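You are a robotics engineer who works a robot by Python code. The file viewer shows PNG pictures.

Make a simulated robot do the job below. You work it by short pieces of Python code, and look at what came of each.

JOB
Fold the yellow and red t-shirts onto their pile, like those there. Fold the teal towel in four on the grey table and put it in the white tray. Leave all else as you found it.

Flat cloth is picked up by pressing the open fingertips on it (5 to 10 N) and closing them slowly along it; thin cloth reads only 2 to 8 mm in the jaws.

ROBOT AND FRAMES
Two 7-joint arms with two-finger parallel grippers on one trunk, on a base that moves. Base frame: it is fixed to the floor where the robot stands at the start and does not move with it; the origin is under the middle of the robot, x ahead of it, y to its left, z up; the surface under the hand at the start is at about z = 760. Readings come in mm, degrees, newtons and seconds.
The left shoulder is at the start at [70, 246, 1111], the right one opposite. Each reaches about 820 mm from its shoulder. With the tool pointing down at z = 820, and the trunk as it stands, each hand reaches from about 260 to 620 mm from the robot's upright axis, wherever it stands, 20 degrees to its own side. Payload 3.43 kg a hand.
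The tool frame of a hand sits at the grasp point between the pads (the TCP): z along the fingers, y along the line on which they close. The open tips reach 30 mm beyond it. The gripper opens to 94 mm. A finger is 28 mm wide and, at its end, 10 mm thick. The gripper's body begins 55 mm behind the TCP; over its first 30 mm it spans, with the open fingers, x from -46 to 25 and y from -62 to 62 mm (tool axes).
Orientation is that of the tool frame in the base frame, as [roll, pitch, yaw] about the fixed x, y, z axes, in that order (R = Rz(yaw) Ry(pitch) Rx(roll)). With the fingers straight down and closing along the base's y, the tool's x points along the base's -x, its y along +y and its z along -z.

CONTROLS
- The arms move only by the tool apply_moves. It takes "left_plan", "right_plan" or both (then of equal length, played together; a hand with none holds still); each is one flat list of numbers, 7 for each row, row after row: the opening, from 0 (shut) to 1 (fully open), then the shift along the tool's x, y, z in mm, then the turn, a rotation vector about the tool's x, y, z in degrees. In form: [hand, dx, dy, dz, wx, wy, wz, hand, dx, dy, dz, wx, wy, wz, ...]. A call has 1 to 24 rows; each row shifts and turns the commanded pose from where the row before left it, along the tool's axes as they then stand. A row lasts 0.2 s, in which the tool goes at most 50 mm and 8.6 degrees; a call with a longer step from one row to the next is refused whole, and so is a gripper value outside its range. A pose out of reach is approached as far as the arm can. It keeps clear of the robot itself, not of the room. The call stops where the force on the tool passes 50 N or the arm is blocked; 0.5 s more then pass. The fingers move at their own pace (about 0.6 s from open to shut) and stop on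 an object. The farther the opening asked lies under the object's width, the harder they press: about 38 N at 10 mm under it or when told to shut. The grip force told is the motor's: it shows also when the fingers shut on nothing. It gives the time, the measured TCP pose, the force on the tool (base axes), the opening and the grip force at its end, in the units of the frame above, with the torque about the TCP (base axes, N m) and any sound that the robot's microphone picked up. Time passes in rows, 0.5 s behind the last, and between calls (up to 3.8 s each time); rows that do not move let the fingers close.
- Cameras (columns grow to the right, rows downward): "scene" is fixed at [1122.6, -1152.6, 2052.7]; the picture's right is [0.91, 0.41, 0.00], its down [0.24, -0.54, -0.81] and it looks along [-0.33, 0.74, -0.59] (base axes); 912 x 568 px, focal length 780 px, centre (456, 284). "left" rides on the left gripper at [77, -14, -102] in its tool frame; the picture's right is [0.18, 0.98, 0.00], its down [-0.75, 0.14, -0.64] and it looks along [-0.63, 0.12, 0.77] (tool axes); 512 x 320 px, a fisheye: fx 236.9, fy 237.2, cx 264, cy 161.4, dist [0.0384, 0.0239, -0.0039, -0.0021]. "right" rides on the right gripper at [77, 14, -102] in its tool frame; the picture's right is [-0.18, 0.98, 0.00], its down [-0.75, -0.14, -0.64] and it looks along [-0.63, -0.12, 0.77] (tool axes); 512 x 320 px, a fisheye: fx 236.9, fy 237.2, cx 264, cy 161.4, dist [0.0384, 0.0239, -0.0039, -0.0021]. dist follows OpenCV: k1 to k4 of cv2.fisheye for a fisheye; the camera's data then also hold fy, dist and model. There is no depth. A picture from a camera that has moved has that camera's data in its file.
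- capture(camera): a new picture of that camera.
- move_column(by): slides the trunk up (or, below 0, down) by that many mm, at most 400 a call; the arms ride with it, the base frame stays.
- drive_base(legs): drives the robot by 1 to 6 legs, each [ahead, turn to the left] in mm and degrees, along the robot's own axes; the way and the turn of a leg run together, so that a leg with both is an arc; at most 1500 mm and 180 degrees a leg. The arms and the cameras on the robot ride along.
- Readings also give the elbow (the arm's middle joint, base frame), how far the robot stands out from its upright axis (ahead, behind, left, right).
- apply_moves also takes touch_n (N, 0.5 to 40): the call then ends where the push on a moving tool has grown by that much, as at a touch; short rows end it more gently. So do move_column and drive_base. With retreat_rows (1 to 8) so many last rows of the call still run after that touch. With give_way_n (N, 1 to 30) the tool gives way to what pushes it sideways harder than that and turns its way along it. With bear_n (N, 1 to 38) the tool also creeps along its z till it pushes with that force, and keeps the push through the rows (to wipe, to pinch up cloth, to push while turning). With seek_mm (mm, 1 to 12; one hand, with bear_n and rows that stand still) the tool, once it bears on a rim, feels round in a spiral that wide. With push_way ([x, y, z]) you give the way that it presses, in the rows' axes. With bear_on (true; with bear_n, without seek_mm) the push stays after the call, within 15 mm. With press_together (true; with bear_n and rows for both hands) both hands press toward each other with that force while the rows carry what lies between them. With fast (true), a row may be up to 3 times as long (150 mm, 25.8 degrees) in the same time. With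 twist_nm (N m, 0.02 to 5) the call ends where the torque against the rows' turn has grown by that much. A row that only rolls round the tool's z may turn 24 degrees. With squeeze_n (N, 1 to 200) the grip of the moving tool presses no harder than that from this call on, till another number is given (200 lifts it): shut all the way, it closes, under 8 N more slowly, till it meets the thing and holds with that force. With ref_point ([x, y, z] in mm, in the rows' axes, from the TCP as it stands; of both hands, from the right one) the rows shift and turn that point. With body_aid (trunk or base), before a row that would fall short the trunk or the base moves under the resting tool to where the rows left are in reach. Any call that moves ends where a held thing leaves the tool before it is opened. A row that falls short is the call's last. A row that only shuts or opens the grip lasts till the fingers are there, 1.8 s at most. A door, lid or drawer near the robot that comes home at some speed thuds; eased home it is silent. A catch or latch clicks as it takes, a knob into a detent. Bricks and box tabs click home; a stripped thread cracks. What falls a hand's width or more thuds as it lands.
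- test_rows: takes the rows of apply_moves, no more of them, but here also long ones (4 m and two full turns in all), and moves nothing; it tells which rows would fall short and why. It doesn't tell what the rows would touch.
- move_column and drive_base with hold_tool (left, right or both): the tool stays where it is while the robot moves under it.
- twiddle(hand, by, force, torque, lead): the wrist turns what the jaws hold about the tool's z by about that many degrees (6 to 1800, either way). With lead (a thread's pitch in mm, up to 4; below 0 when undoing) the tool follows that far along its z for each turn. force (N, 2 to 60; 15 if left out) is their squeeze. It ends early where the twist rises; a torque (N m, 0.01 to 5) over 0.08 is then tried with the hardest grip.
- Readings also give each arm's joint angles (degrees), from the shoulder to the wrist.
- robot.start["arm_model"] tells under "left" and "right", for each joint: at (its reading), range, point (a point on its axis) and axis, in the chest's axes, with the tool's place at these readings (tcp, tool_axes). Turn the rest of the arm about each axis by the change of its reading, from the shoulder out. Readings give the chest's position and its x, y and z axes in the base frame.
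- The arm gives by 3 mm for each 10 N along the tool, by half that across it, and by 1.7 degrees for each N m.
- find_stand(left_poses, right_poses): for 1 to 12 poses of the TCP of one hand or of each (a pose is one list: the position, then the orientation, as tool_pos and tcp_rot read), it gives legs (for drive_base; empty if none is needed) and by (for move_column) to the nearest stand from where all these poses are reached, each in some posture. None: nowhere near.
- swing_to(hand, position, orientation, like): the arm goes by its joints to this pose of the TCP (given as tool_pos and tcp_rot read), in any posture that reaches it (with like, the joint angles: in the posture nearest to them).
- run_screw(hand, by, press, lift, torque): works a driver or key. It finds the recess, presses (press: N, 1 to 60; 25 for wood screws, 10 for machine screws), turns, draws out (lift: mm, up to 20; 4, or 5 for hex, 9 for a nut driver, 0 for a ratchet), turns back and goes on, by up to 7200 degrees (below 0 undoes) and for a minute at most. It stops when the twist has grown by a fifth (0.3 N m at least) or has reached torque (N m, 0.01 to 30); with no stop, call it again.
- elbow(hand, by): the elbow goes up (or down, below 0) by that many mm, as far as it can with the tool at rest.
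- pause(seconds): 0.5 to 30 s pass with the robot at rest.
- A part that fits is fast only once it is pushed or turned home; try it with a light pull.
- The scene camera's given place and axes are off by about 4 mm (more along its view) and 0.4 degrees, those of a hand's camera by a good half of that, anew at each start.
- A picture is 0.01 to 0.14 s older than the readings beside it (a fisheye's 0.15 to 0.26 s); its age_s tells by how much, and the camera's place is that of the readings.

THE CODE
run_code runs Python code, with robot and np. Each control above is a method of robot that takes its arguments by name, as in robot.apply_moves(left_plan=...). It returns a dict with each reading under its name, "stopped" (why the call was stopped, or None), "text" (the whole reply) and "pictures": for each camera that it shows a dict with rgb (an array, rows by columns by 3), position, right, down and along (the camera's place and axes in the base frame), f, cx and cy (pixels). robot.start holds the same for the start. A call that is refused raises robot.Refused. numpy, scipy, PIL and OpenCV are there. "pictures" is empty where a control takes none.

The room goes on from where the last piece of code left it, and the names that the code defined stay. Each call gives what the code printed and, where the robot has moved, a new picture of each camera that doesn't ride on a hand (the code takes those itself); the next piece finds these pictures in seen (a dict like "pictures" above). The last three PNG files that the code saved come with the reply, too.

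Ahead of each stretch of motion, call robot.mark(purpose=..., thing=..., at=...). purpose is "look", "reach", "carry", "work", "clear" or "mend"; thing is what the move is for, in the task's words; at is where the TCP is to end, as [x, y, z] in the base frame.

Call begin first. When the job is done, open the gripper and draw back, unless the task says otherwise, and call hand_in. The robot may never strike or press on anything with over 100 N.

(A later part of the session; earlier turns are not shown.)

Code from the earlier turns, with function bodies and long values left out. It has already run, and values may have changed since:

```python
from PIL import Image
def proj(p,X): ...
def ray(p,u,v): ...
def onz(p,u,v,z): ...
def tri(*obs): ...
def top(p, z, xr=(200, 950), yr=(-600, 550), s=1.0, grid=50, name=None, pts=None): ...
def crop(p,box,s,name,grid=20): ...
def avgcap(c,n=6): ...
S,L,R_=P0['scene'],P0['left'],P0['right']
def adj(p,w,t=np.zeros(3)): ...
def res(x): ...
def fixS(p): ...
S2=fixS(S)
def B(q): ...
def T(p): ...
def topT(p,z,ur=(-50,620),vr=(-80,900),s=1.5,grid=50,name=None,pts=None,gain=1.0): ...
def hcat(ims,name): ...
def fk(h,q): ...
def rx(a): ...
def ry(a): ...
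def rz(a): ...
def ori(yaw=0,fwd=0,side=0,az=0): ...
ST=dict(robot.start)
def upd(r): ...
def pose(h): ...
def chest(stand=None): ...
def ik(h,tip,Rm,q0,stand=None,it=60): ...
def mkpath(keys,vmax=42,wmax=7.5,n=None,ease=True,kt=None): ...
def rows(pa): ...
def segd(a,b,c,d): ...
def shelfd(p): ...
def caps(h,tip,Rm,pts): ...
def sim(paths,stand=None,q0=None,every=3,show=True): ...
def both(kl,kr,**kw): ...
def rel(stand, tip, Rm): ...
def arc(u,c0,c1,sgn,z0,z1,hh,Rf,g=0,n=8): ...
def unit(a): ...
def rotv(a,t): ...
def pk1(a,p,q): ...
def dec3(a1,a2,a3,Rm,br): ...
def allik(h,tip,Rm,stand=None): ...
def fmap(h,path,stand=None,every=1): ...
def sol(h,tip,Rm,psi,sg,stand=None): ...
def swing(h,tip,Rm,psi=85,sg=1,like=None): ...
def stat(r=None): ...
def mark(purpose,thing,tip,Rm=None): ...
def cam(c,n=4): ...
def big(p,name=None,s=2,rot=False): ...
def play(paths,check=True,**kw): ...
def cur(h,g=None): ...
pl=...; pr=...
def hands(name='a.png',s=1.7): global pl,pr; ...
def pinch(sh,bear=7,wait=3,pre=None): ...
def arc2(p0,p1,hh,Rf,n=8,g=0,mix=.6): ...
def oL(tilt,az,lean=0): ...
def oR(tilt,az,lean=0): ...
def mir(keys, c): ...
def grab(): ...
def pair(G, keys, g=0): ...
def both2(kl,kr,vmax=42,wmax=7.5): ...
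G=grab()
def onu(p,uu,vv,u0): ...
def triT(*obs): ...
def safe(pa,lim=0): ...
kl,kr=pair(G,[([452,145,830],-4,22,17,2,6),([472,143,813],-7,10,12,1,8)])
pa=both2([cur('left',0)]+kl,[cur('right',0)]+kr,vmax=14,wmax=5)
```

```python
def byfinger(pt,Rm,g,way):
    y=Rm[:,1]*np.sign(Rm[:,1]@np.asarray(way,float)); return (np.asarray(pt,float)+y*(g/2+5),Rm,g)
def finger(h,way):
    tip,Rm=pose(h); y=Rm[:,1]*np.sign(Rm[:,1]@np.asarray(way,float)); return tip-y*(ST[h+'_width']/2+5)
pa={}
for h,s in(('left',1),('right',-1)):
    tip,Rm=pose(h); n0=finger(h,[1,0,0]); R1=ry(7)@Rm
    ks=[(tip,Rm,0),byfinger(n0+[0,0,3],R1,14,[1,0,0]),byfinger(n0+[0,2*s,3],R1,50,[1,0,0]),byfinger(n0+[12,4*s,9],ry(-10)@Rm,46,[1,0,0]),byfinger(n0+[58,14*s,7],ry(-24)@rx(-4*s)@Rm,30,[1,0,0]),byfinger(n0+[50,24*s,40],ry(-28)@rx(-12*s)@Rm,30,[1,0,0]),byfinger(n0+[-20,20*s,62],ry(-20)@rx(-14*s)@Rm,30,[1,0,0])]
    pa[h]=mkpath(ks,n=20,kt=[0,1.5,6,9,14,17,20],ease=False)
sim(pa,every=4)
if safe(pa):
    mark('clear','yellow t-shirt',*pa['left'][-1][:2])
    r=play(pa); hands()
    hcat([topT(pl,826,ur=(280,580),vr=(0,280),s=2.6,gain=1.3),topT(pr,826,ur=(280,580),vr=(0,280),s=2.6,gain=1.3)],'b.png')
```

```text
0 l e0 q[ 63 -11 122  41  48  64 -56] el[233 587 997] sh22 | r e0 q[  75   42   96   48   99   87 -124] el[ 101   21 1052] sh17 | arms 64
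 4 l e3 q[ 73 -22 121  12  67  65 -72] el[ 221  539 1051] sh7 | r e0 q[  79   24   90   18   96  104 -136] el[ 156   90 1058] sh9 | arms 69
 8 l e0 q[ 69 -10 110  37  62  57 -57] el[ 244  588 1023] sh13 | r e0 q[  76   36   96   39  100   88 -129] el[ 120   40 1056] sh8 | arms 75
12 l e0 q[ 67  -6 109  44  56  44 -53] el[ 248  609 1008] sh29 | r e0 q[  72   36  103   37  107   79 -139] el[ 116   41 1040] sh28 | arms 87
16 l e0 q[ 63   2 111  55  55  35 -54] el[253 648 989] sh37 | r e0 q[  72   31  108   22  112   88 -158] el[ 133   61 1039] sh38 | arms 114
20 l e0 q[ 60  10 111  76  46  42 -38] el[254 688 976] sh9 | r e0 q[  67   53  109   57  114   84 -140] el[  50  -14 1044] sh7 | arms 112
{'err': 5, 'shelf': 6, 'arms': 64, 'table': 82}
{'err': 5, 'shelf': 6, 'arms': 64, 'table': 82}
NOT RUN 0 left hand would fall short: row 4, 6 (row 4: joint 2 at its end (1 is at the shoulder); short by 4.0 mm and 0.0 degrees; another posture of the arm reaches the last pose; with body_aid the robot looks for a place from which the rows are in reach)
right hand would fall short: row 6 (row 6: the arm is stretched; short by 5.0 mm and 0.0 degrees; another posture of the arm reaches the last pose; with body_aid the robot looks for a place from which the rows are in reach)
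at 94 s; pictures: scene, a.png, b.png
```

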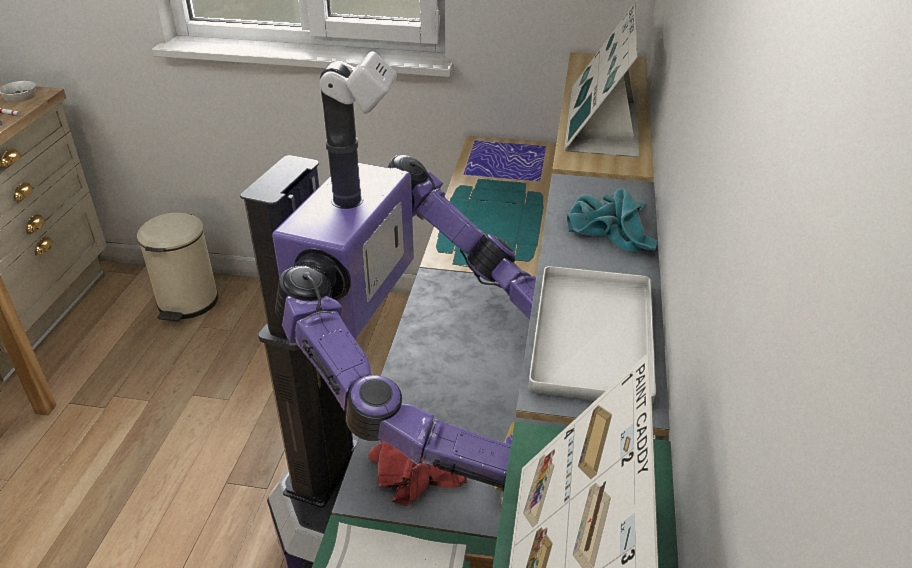

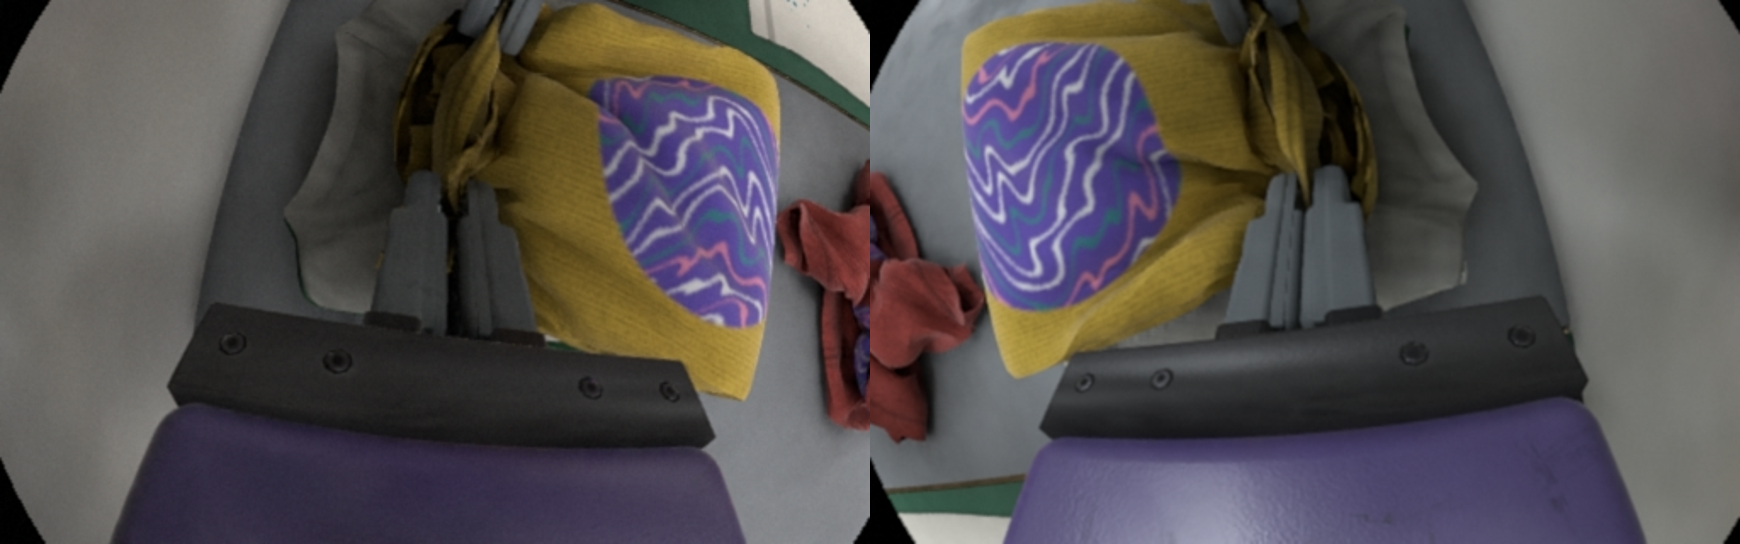

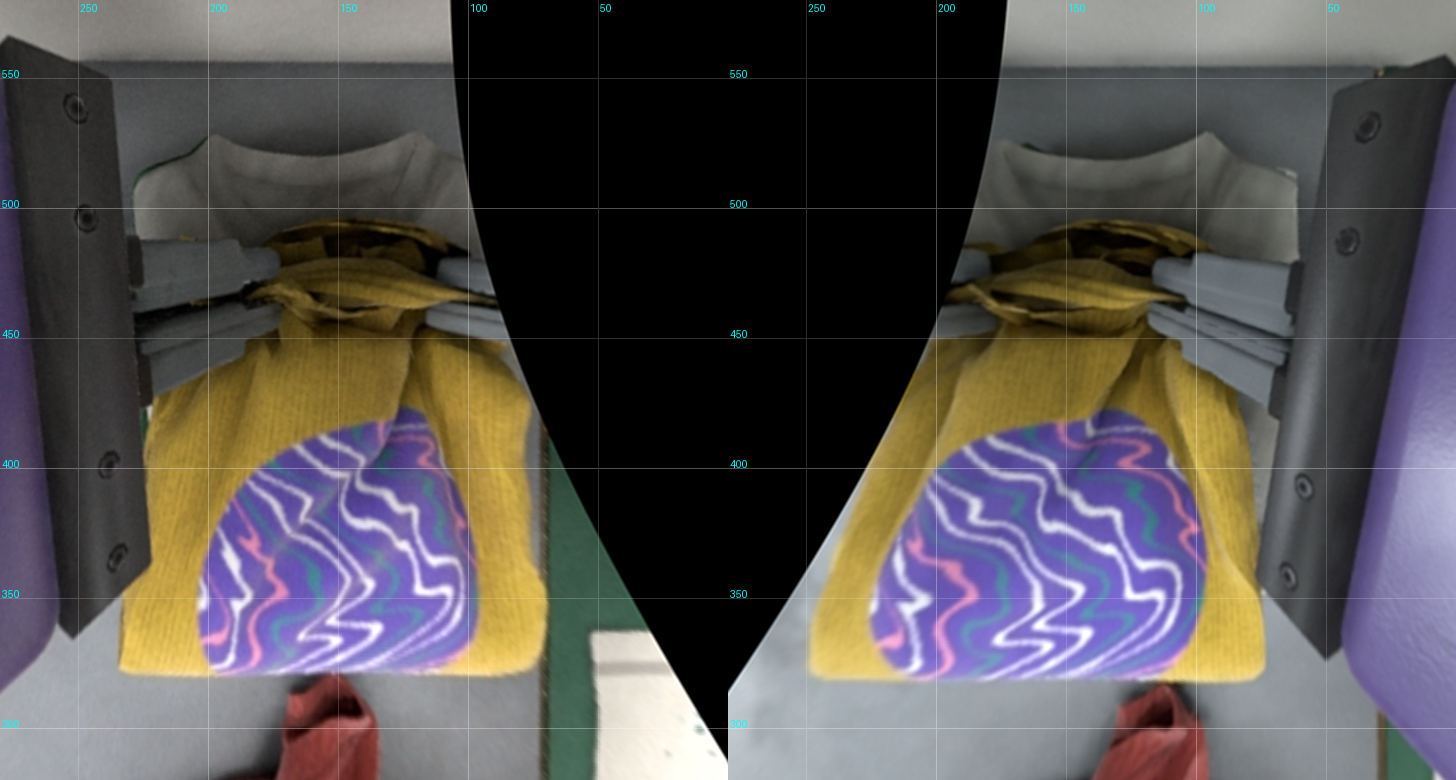

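```python
pa={}
for h,s in(('left',1),('right',-1)):
    tip,Rm=pose(h); n0=finger(h,[1,0,0]); R1=rz(8*s)@ry(4)@Rm; R2=rz(16*s)@ry(7)@Rm
    ks=[(tip,Rm,0),byfinger(n0+[0,0,3],R1,14,[1,0,0]),byfinger(n0+[0,2*s,3],R2,48,[1,0,0]),byfinger(n0+[12,4*s,9],rz(12*s)@ry(-8)@Rm,44,[1,0,0]),byfinger(n0+[58,14*s,7],rz(10*s)@ry(-22)@rx(-4*s)@Rm,30,[1,0,0]),byfinger(n0+[48,24*s,38],rz(10*s)@ry(-28)@rx(-14*s)@Rm,30,[1,0,0]),byfinger(n0+[0,20*s,52],rz(5*s)@ry(-24)@rx(-18*s)@Rm,30,[1,0,0])]
    pa[h]=mkpath(ks,n=20,kt=[0,1.5,6,9,14,17,20],ease=False)
if safe(pa):
    mark('clear','yellow t-shirt',*pa['left'][-1][:2])
    r=play(pa)
    if r:
        hands()
        hcat([topT(pl,826,ur=(280,580),vr=(0,280),s=2.2,gain=1.3),topT(pr,826,ur=(280,580),vr=(0,280),s=2.2,gain=1.3)],'b.png')
```

```text
{'err': 0, 'shelf': 8, 'arms': 64, 'table': 84}
l tip [481.6 205.9 873.4] z [ 0.39 -0.82 -0.43] x [-0.31 -0.55  0.78] F [ 2.   1.7 -1.1] w 29.7 g 0.1 q [ 52   7 118  74  37  38 -40] el [236. 680. 942.]
r tip [480.7  79.8 873.3] z [ 0.47  0.77 -0.43] x [-0.26  0.58  0.77] F [-2.2 -0.5  0.8] w 29.4 g 0.0 q [  62   50  114   54  118   79 -142] el [  57.   -7. 1024.]
chest [-113.  484. 1110.] -10.5 t 99.0
at 99 s; pictures: scene, a.png, b.png
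```

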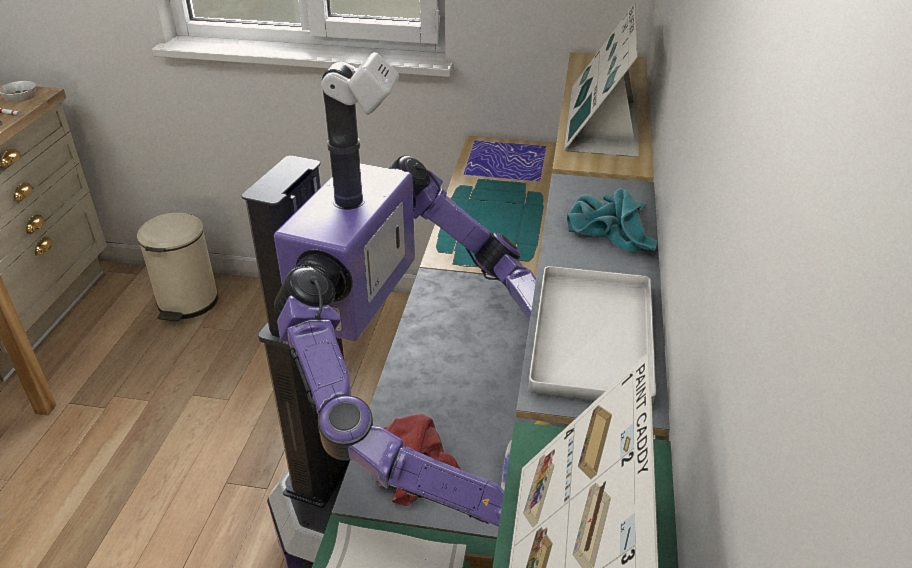

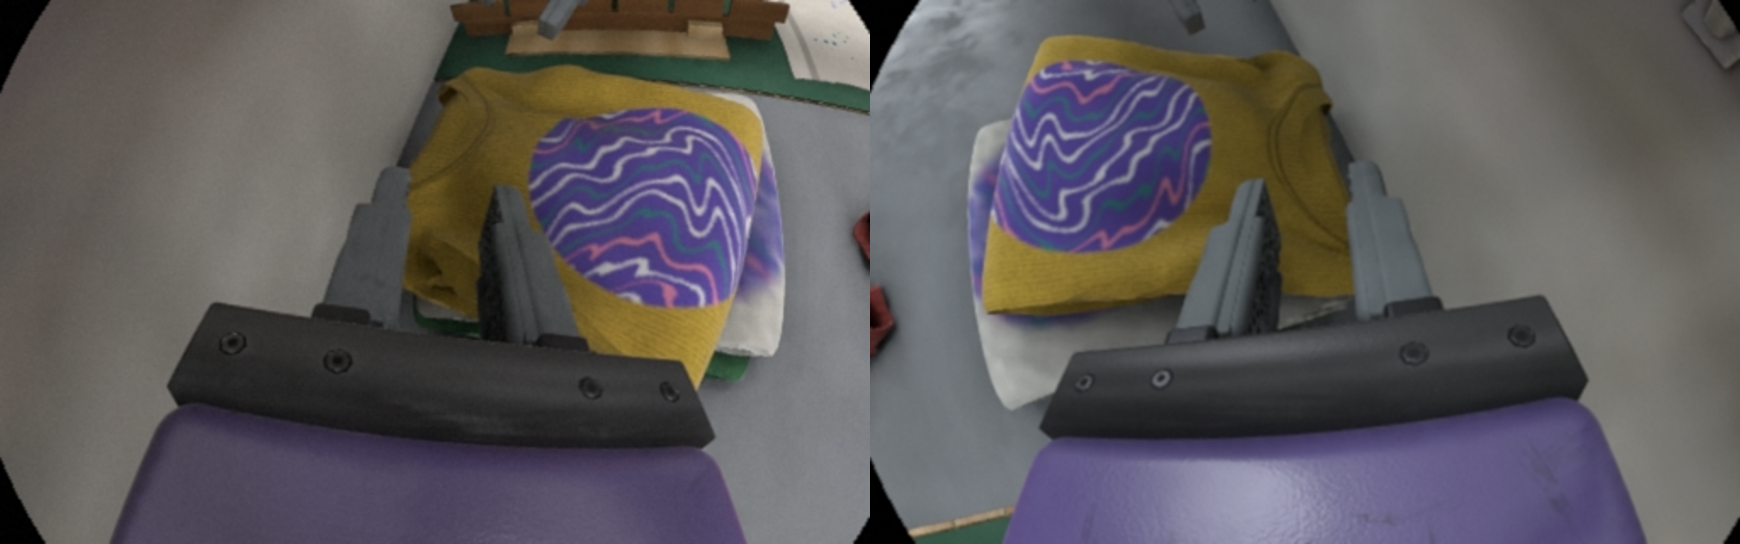

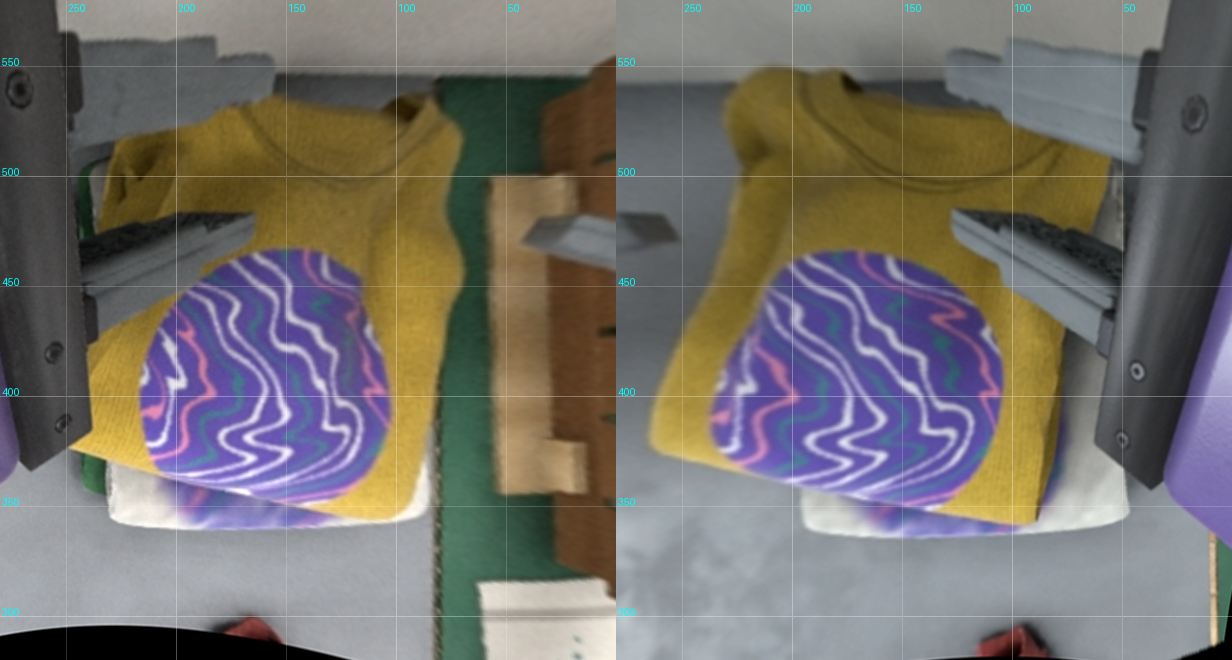

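```python
print('fold R',triT((pl,757/1.7,112/1.7),(pr,116/1.7,311/1.7)))
print('white near R',triT((pl,752/1.7,96/1.7),(pr,141/1.7,408/1.7)))
print('white near L',triT((pl,777/1.7,352/1.7),(pr,110/1.7,127/1.7)))
crop(pl,(230,20,480,240),4,'a.png',10); crop(pr,(40,10,300,250),4,'b.png',10)
```

```text
fold R (array([341.8,  91.7, 821.5]), array([1.1, 1.1]))
white near R (array([335. ,  52.3, 797.2]), array([1., 1.]))
white near L (array([330.2, 220.9, 800.4]), array([1.1, 1.1]))
at 99 s; pictures: a.png, b.png
```

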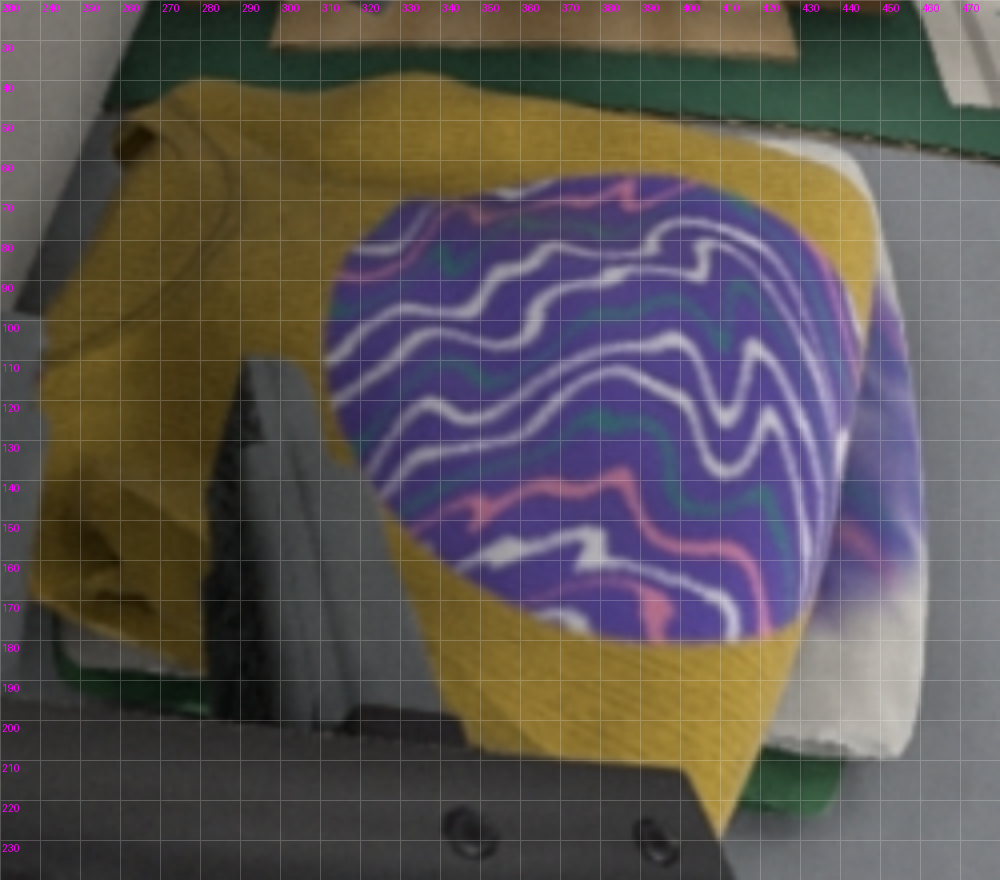

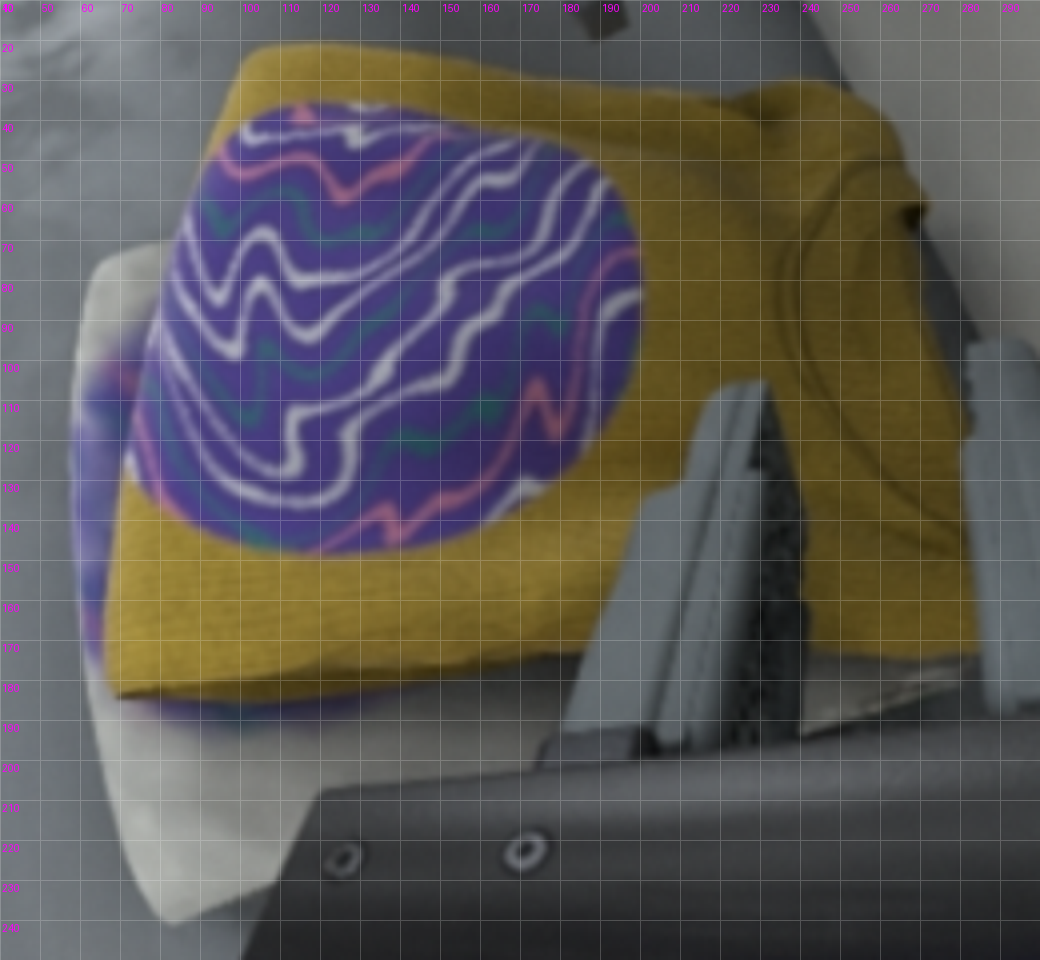

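```python
for n,a,b in(('zig1',(410,138),(104,68)),('zig2',(410,125),(104,81)),('blob',(394,172),(114,39)),('pinkR',(387,67),(137,140)),('pink2',(387,138),(125,59)),('pink3',(348,74),(175,112))):
    print(n,triT((pl,*a),(pr,*b)))
print('foldL',T(onz(pl,410,228,824)).round(),T(onz(pr,101,24,832)).round())
for z in(805,820): print('collar',z,T(onz(pl,259,53,z)).round(),T(onz(pr,271,62,z)).round())
```

```text
zig1 (array([381.8, 184. , 834.2]), array([1.9, 1.9]))
zig2 (array([381.2, 171.2, 831.5]), array([2.1, 2.1]))
blob (array([392.7, 214.6, 839.7]), array([2.2, 2.2]))
pinkR (array([401.4, 109.6, 828.3]), array([0.9, 0.9]))
pink2 (array([400.4, 188.2, 836.8]), array([1., 1.]))
pink3 (array([435.7, 125.8, 831.8]), array([1.6, 1.6]))
foldL [376. 247. 824.] [375. 253. 832.]
collar 805 [552.  68. 805.] [562. 196. 805.]
collar 820 [541.  85. 820.] [551. 182. 820.]
at 99 s; pictures: none, as the robot has not moved
```

```python
kl=[cur('left'),([410,212,868],oL(48,-4,6),40),([385,211,850],oL(41,-12),40),([385,211,826],oL(41,-12),40)]
kr=[cur('right'),([400,112,868],oR(48,14,6),40),([364,126,848],oR(41,12),40),([364,126,822],oR(41,12),40)]
pa=both2(kl,kr,vmax=26)
if safe(pa,-5):
    mark('mend','yellow t-shirt',*kl[-1][:2])
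    r=play(pa)
    if r: hands()
```

```text
{'err': 0, 'shelf': -12, 'arms': 73, 'table': 92}
at 99 s; pictures: none, as the robot has not moved
```

```python
kl=[cur('left'),([415,212,866],oL(58,0,10),40),([385,212,850],oL(51,-12),40),([385,212,827],oL(45,-12),40)]
kr=[cur('right'),([405,112,866],oR(58,16,10),40),([364,125,848],oR(51,12),40),([364,125,823],oR(45,12),40)]
pa=both2(kl,kr,vmax=26)
if safe(pa,0):
    mark('mend','yellow t-shirt',*kl[-1][:2])
    r=play(pa)
    if r: hands()
```

```text
{'err': 0, 'shelf': 17, 'arms': 77, 'table': 89}
l tip [384.8 211.6 827.7] z [-0.14 -0.69 -0.7 ] x [-0.15 -0.69  0.71] F [1.  1.1 0.1] w 40.2 g 0.1 q [ 62   4 110  65  69  67 -63] el [256. 660. 982.]
r tip [363.9 124.6 823.6] z [ 0.15  0.69 -0.7 ] x [0.15 0.69 0.71] F [-1.5 -0.6  0.8] w 40.2 g 0.1 q [  65   64  103   82  104   80 -108] el [   3.  -40. 1050.]
chest [-113.  484. 1110.] -10.5 t 101.1
at 101 s; pictures: scene, a.png
```

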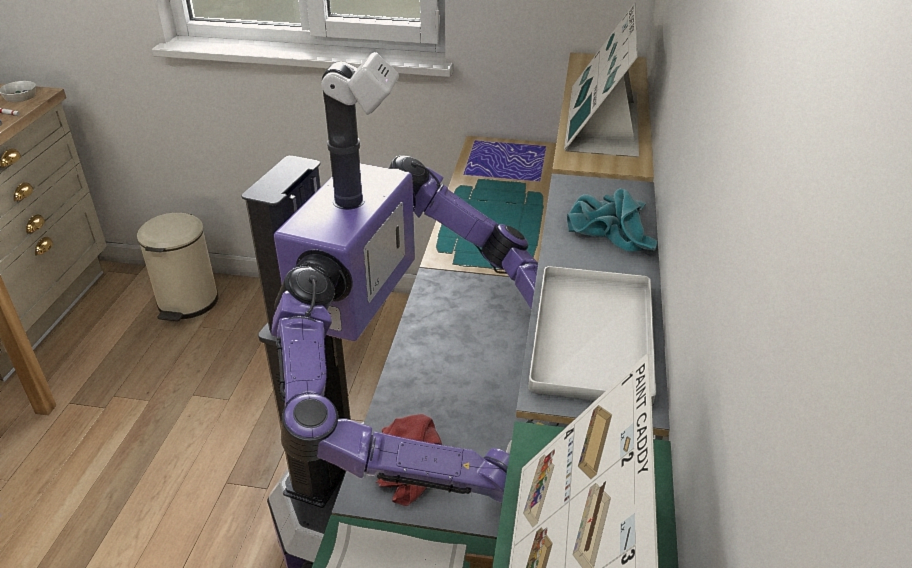

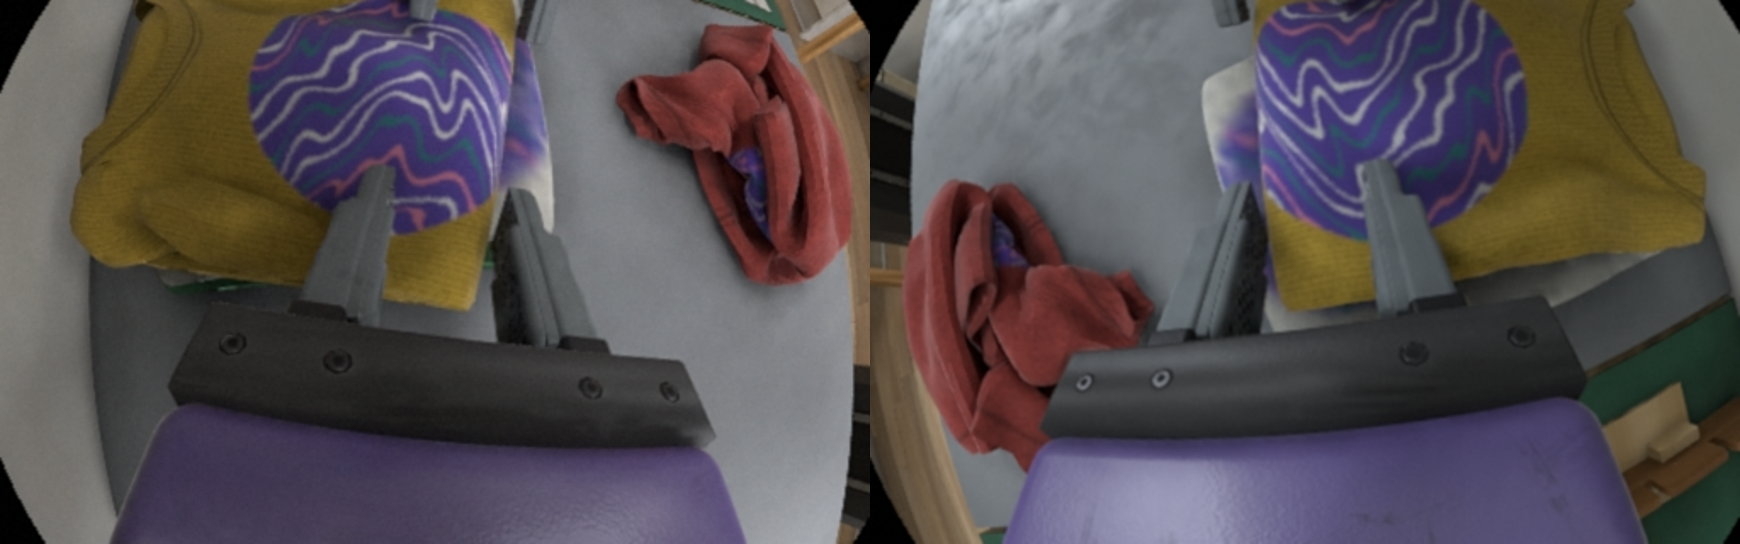

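```python
pa={}
for h in('left','right'):
    tip,Rm=pose(h)
    pa[h]=mkpath([(tip,Rm,40),(tip+[2,0,-5],Rm,36),(tip+[7,-1,-5],Rm,15),(tip+[8,-1,-4],Rm,0),(tip+[8,-1,-4],Rm,0)],n=7,kt=[0,1,5,6,7],ease=False)
mark('mend','yellow t-shirt',*pa['left'][-1][:2])
r=play(pa); hands()
```

```text
l tip [392.  209.7 823.7] z [-0.15 -0.69 -0.71] x [-0.15 -0.69  0.71] F [-0.   0.3  0.9] w 7.8 g 8.8 q [ 62   3 110  62  70  68 -65] el [256. 652. 984.]
r tip [370.8 124.  820.4] z [ 0.15  0.7  -0.7 ] x [0.14 0.69 0.71] F [-2.7  0.3  4.1] w 8.7 g 7.4 q [  65   62  102   80  104   81 -109] el [  10.  -37. 1048.]
chest [-114.  484. 1110.] -10.5 t 102.8
at 103 s; pictures: scene, a.png
```

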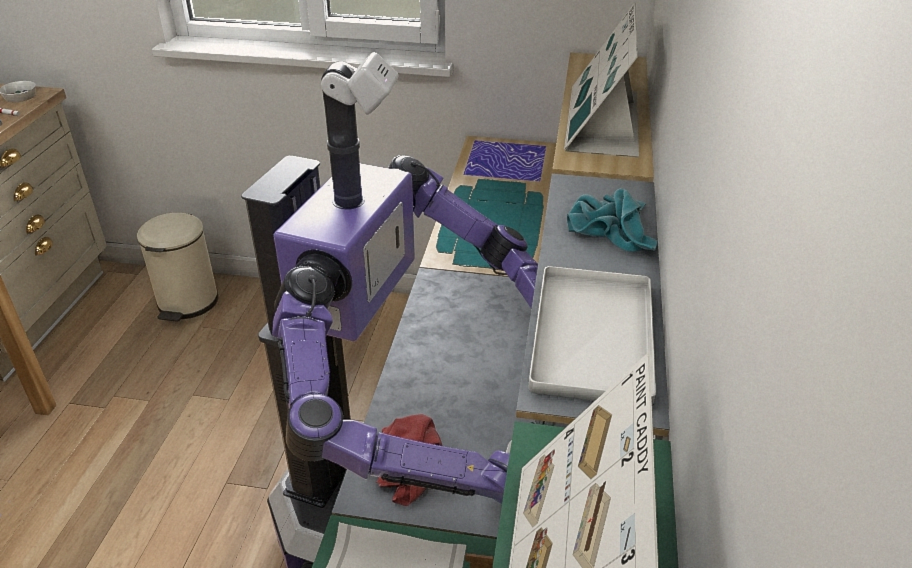

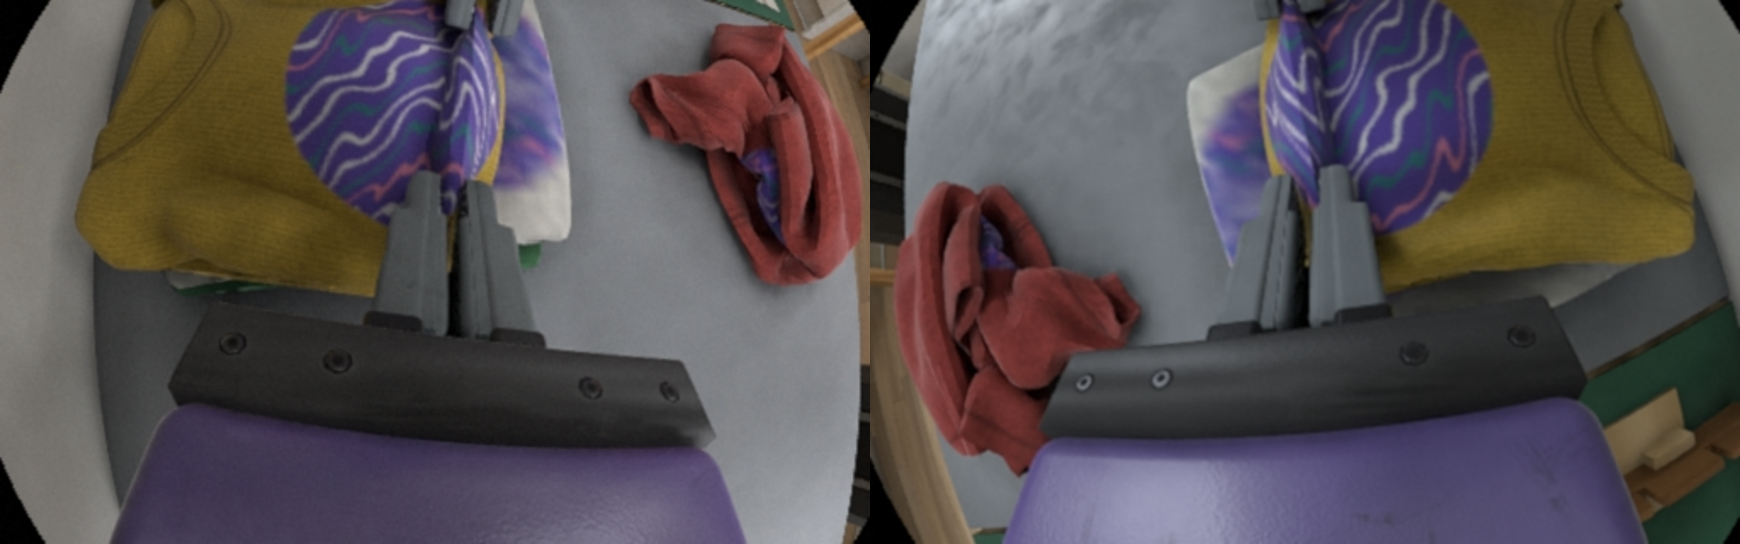

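```python
pa={}
for h,o,end in(('left',lambda t,a:oL(t,a),np.array([359,180,826.])),('right',lambda t,a:oR(t,-a),np.array([361,93,826.]))):
    tip,Rm=pose(h); s=1 if h=='left' else -1
    pa[h]=mkpath([(tip,Rm,0),(tip*.85+end*.15+[0,0,8],o(46,-10),0),(end+[0,0,6],o(46,1),0),(end,o(45,1),0),(end+[-14,0,1],o(45,1),36),(end+[-20,12*s,32],o(53,1),44),(end+[-75,25*s,62],o(52,14*s),44)],n=18,kt=[0,2,7,8.5,11.5,14.5,18],ease=False)
if safe(pa,0):
    mark('mend','yellow t-shirt',[359,180,826])
    r=play(pa)
    if r:
        hands()
        hcat([topT(pl,826,ur=(280,580),vr=(0,280),s=2.2,gain=1.3),topT(pr,826,ur=(280,580),vr=(0,280),s=2.2,gain=1.3)],'b.png')
```

```text
{'err': 0, 'shelf': 10, 'arms': 74, 'table': 86}
l tip [285.2 204.9 887.4] z [ 0.19 -0.77 -0.61] x [ 0.15 -0.6   0.79] F [ 2.1  0.9 -0.6] w 42.9 g 0.0 q [ 53  12 108 106  21  67   2] el [238. 700. 944.]
r tip [288.   68.  886.8] z [ 0.19  0.76 -0.62] x [0.15 0.6  0.79] F [-1.4 -0.9  1.4] w 44.4 g 0.0 q [  66   83  103   92  114   87 -117] el [ -82.  -61. 1091.]
chest [-113.  484. 1111.] -10.5 t 107.7
at 108 s; pictures: scene, a.png, b.png
```

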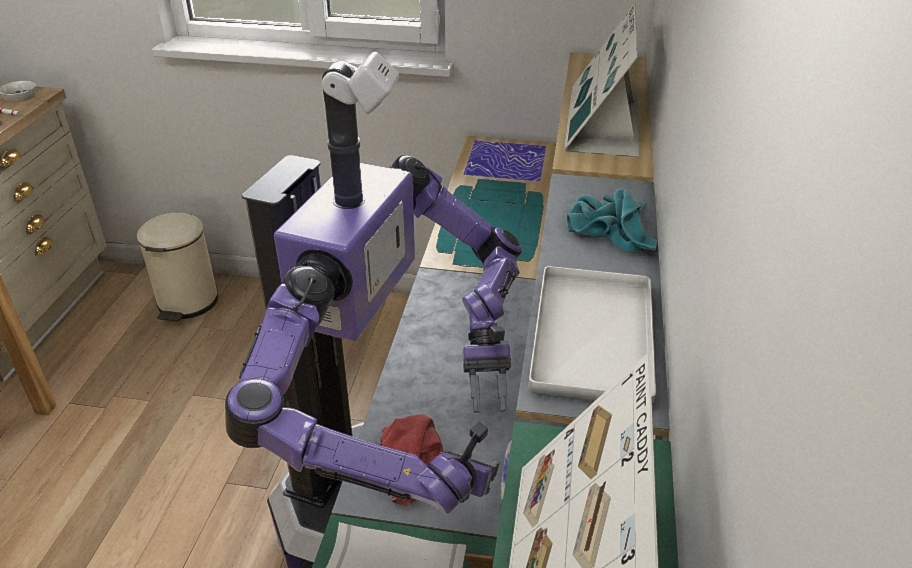

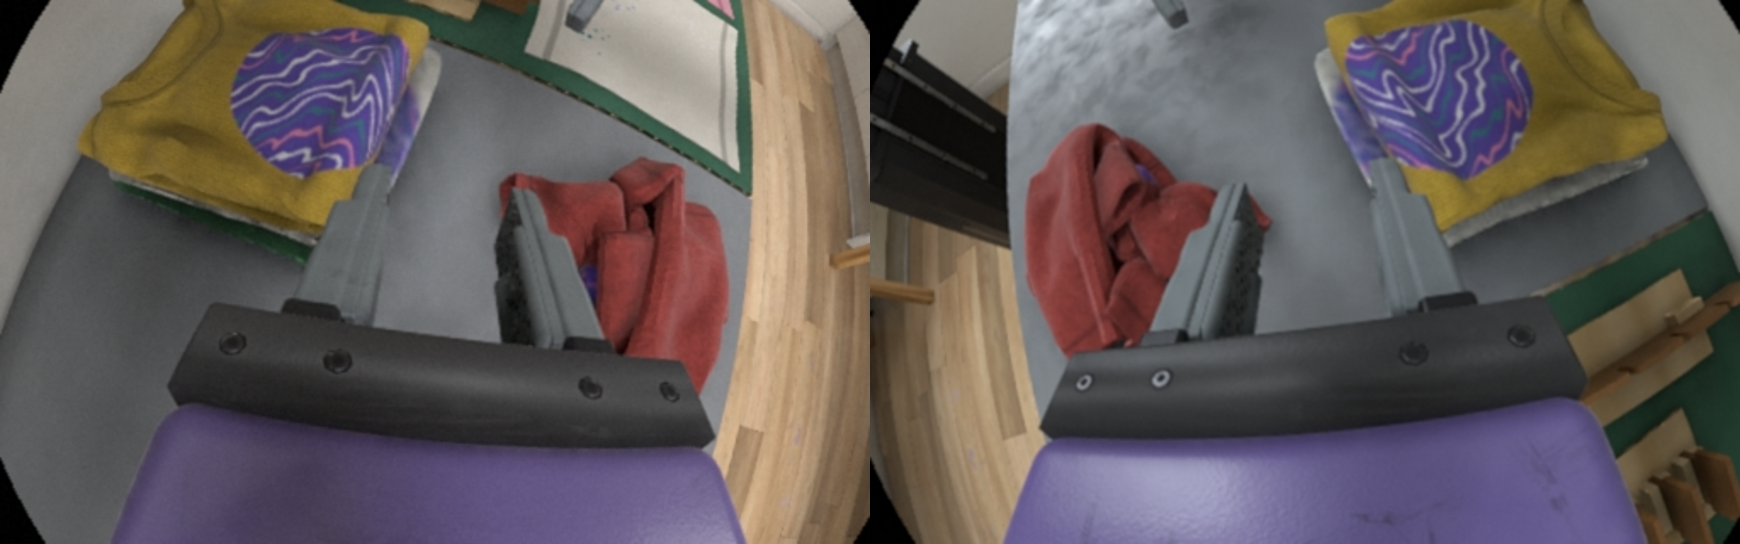

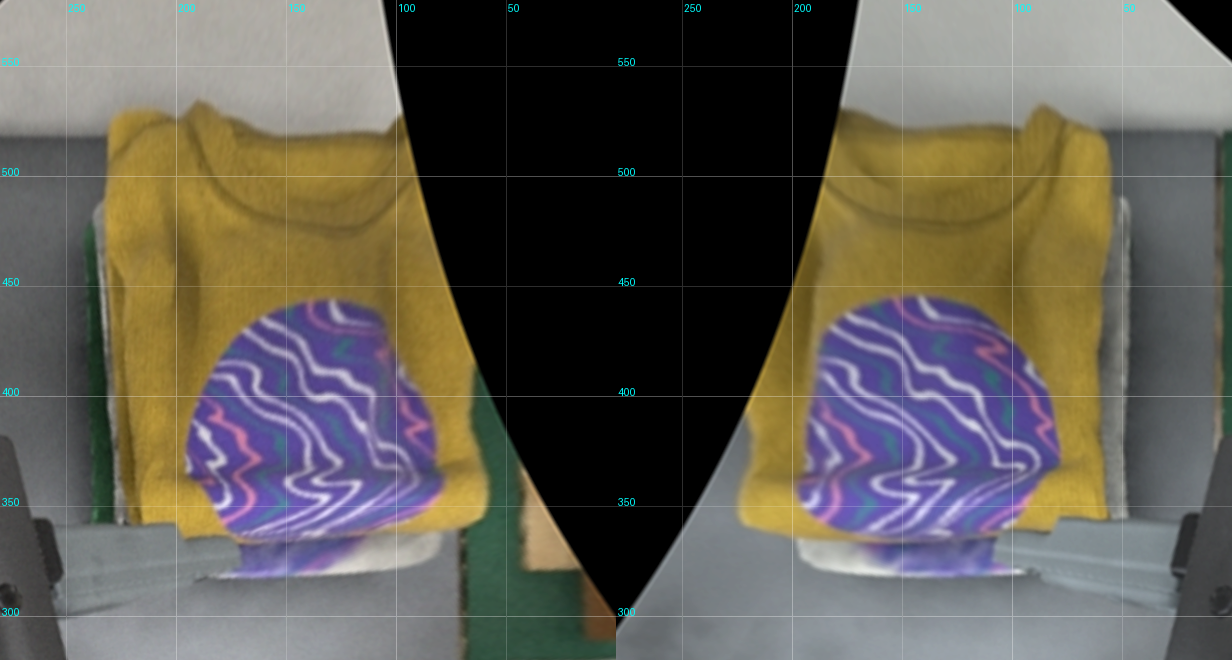

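```python
PL_b,PR_b=pl,pr
def cr(p,box,s,gain=1.25):
    a=np.clip(p['rgb'].astype(float)*gain,0,255).astype(np.uint8)
    im=Image.fromarray(a).crop(box); return im.resize((int(im.width*s),int(im.height*s)),Image.LANCZOS)
hcat([cr(pl,(280,80,440,240),5),cr(pr,(80,60,250,220),5)],'a.png')
hcat([cr(S2,(360,405,475,512),7.5),cr(R_,(170,20,260,120),8)],'b.png')
hcat([topT(pl,790,ur=(0,300),vr=(0,300),s=2,gain=1.2),topT(pr,790,ur=(0,300),vr=(0,300),s=2,gain=1.2),topT(R_,790,ur=(0,300),vr=(0,300),s=2,gain=1.2)],'c.png')
```

```text
at 108 s; pictures: a.png, b.png, c.png
```

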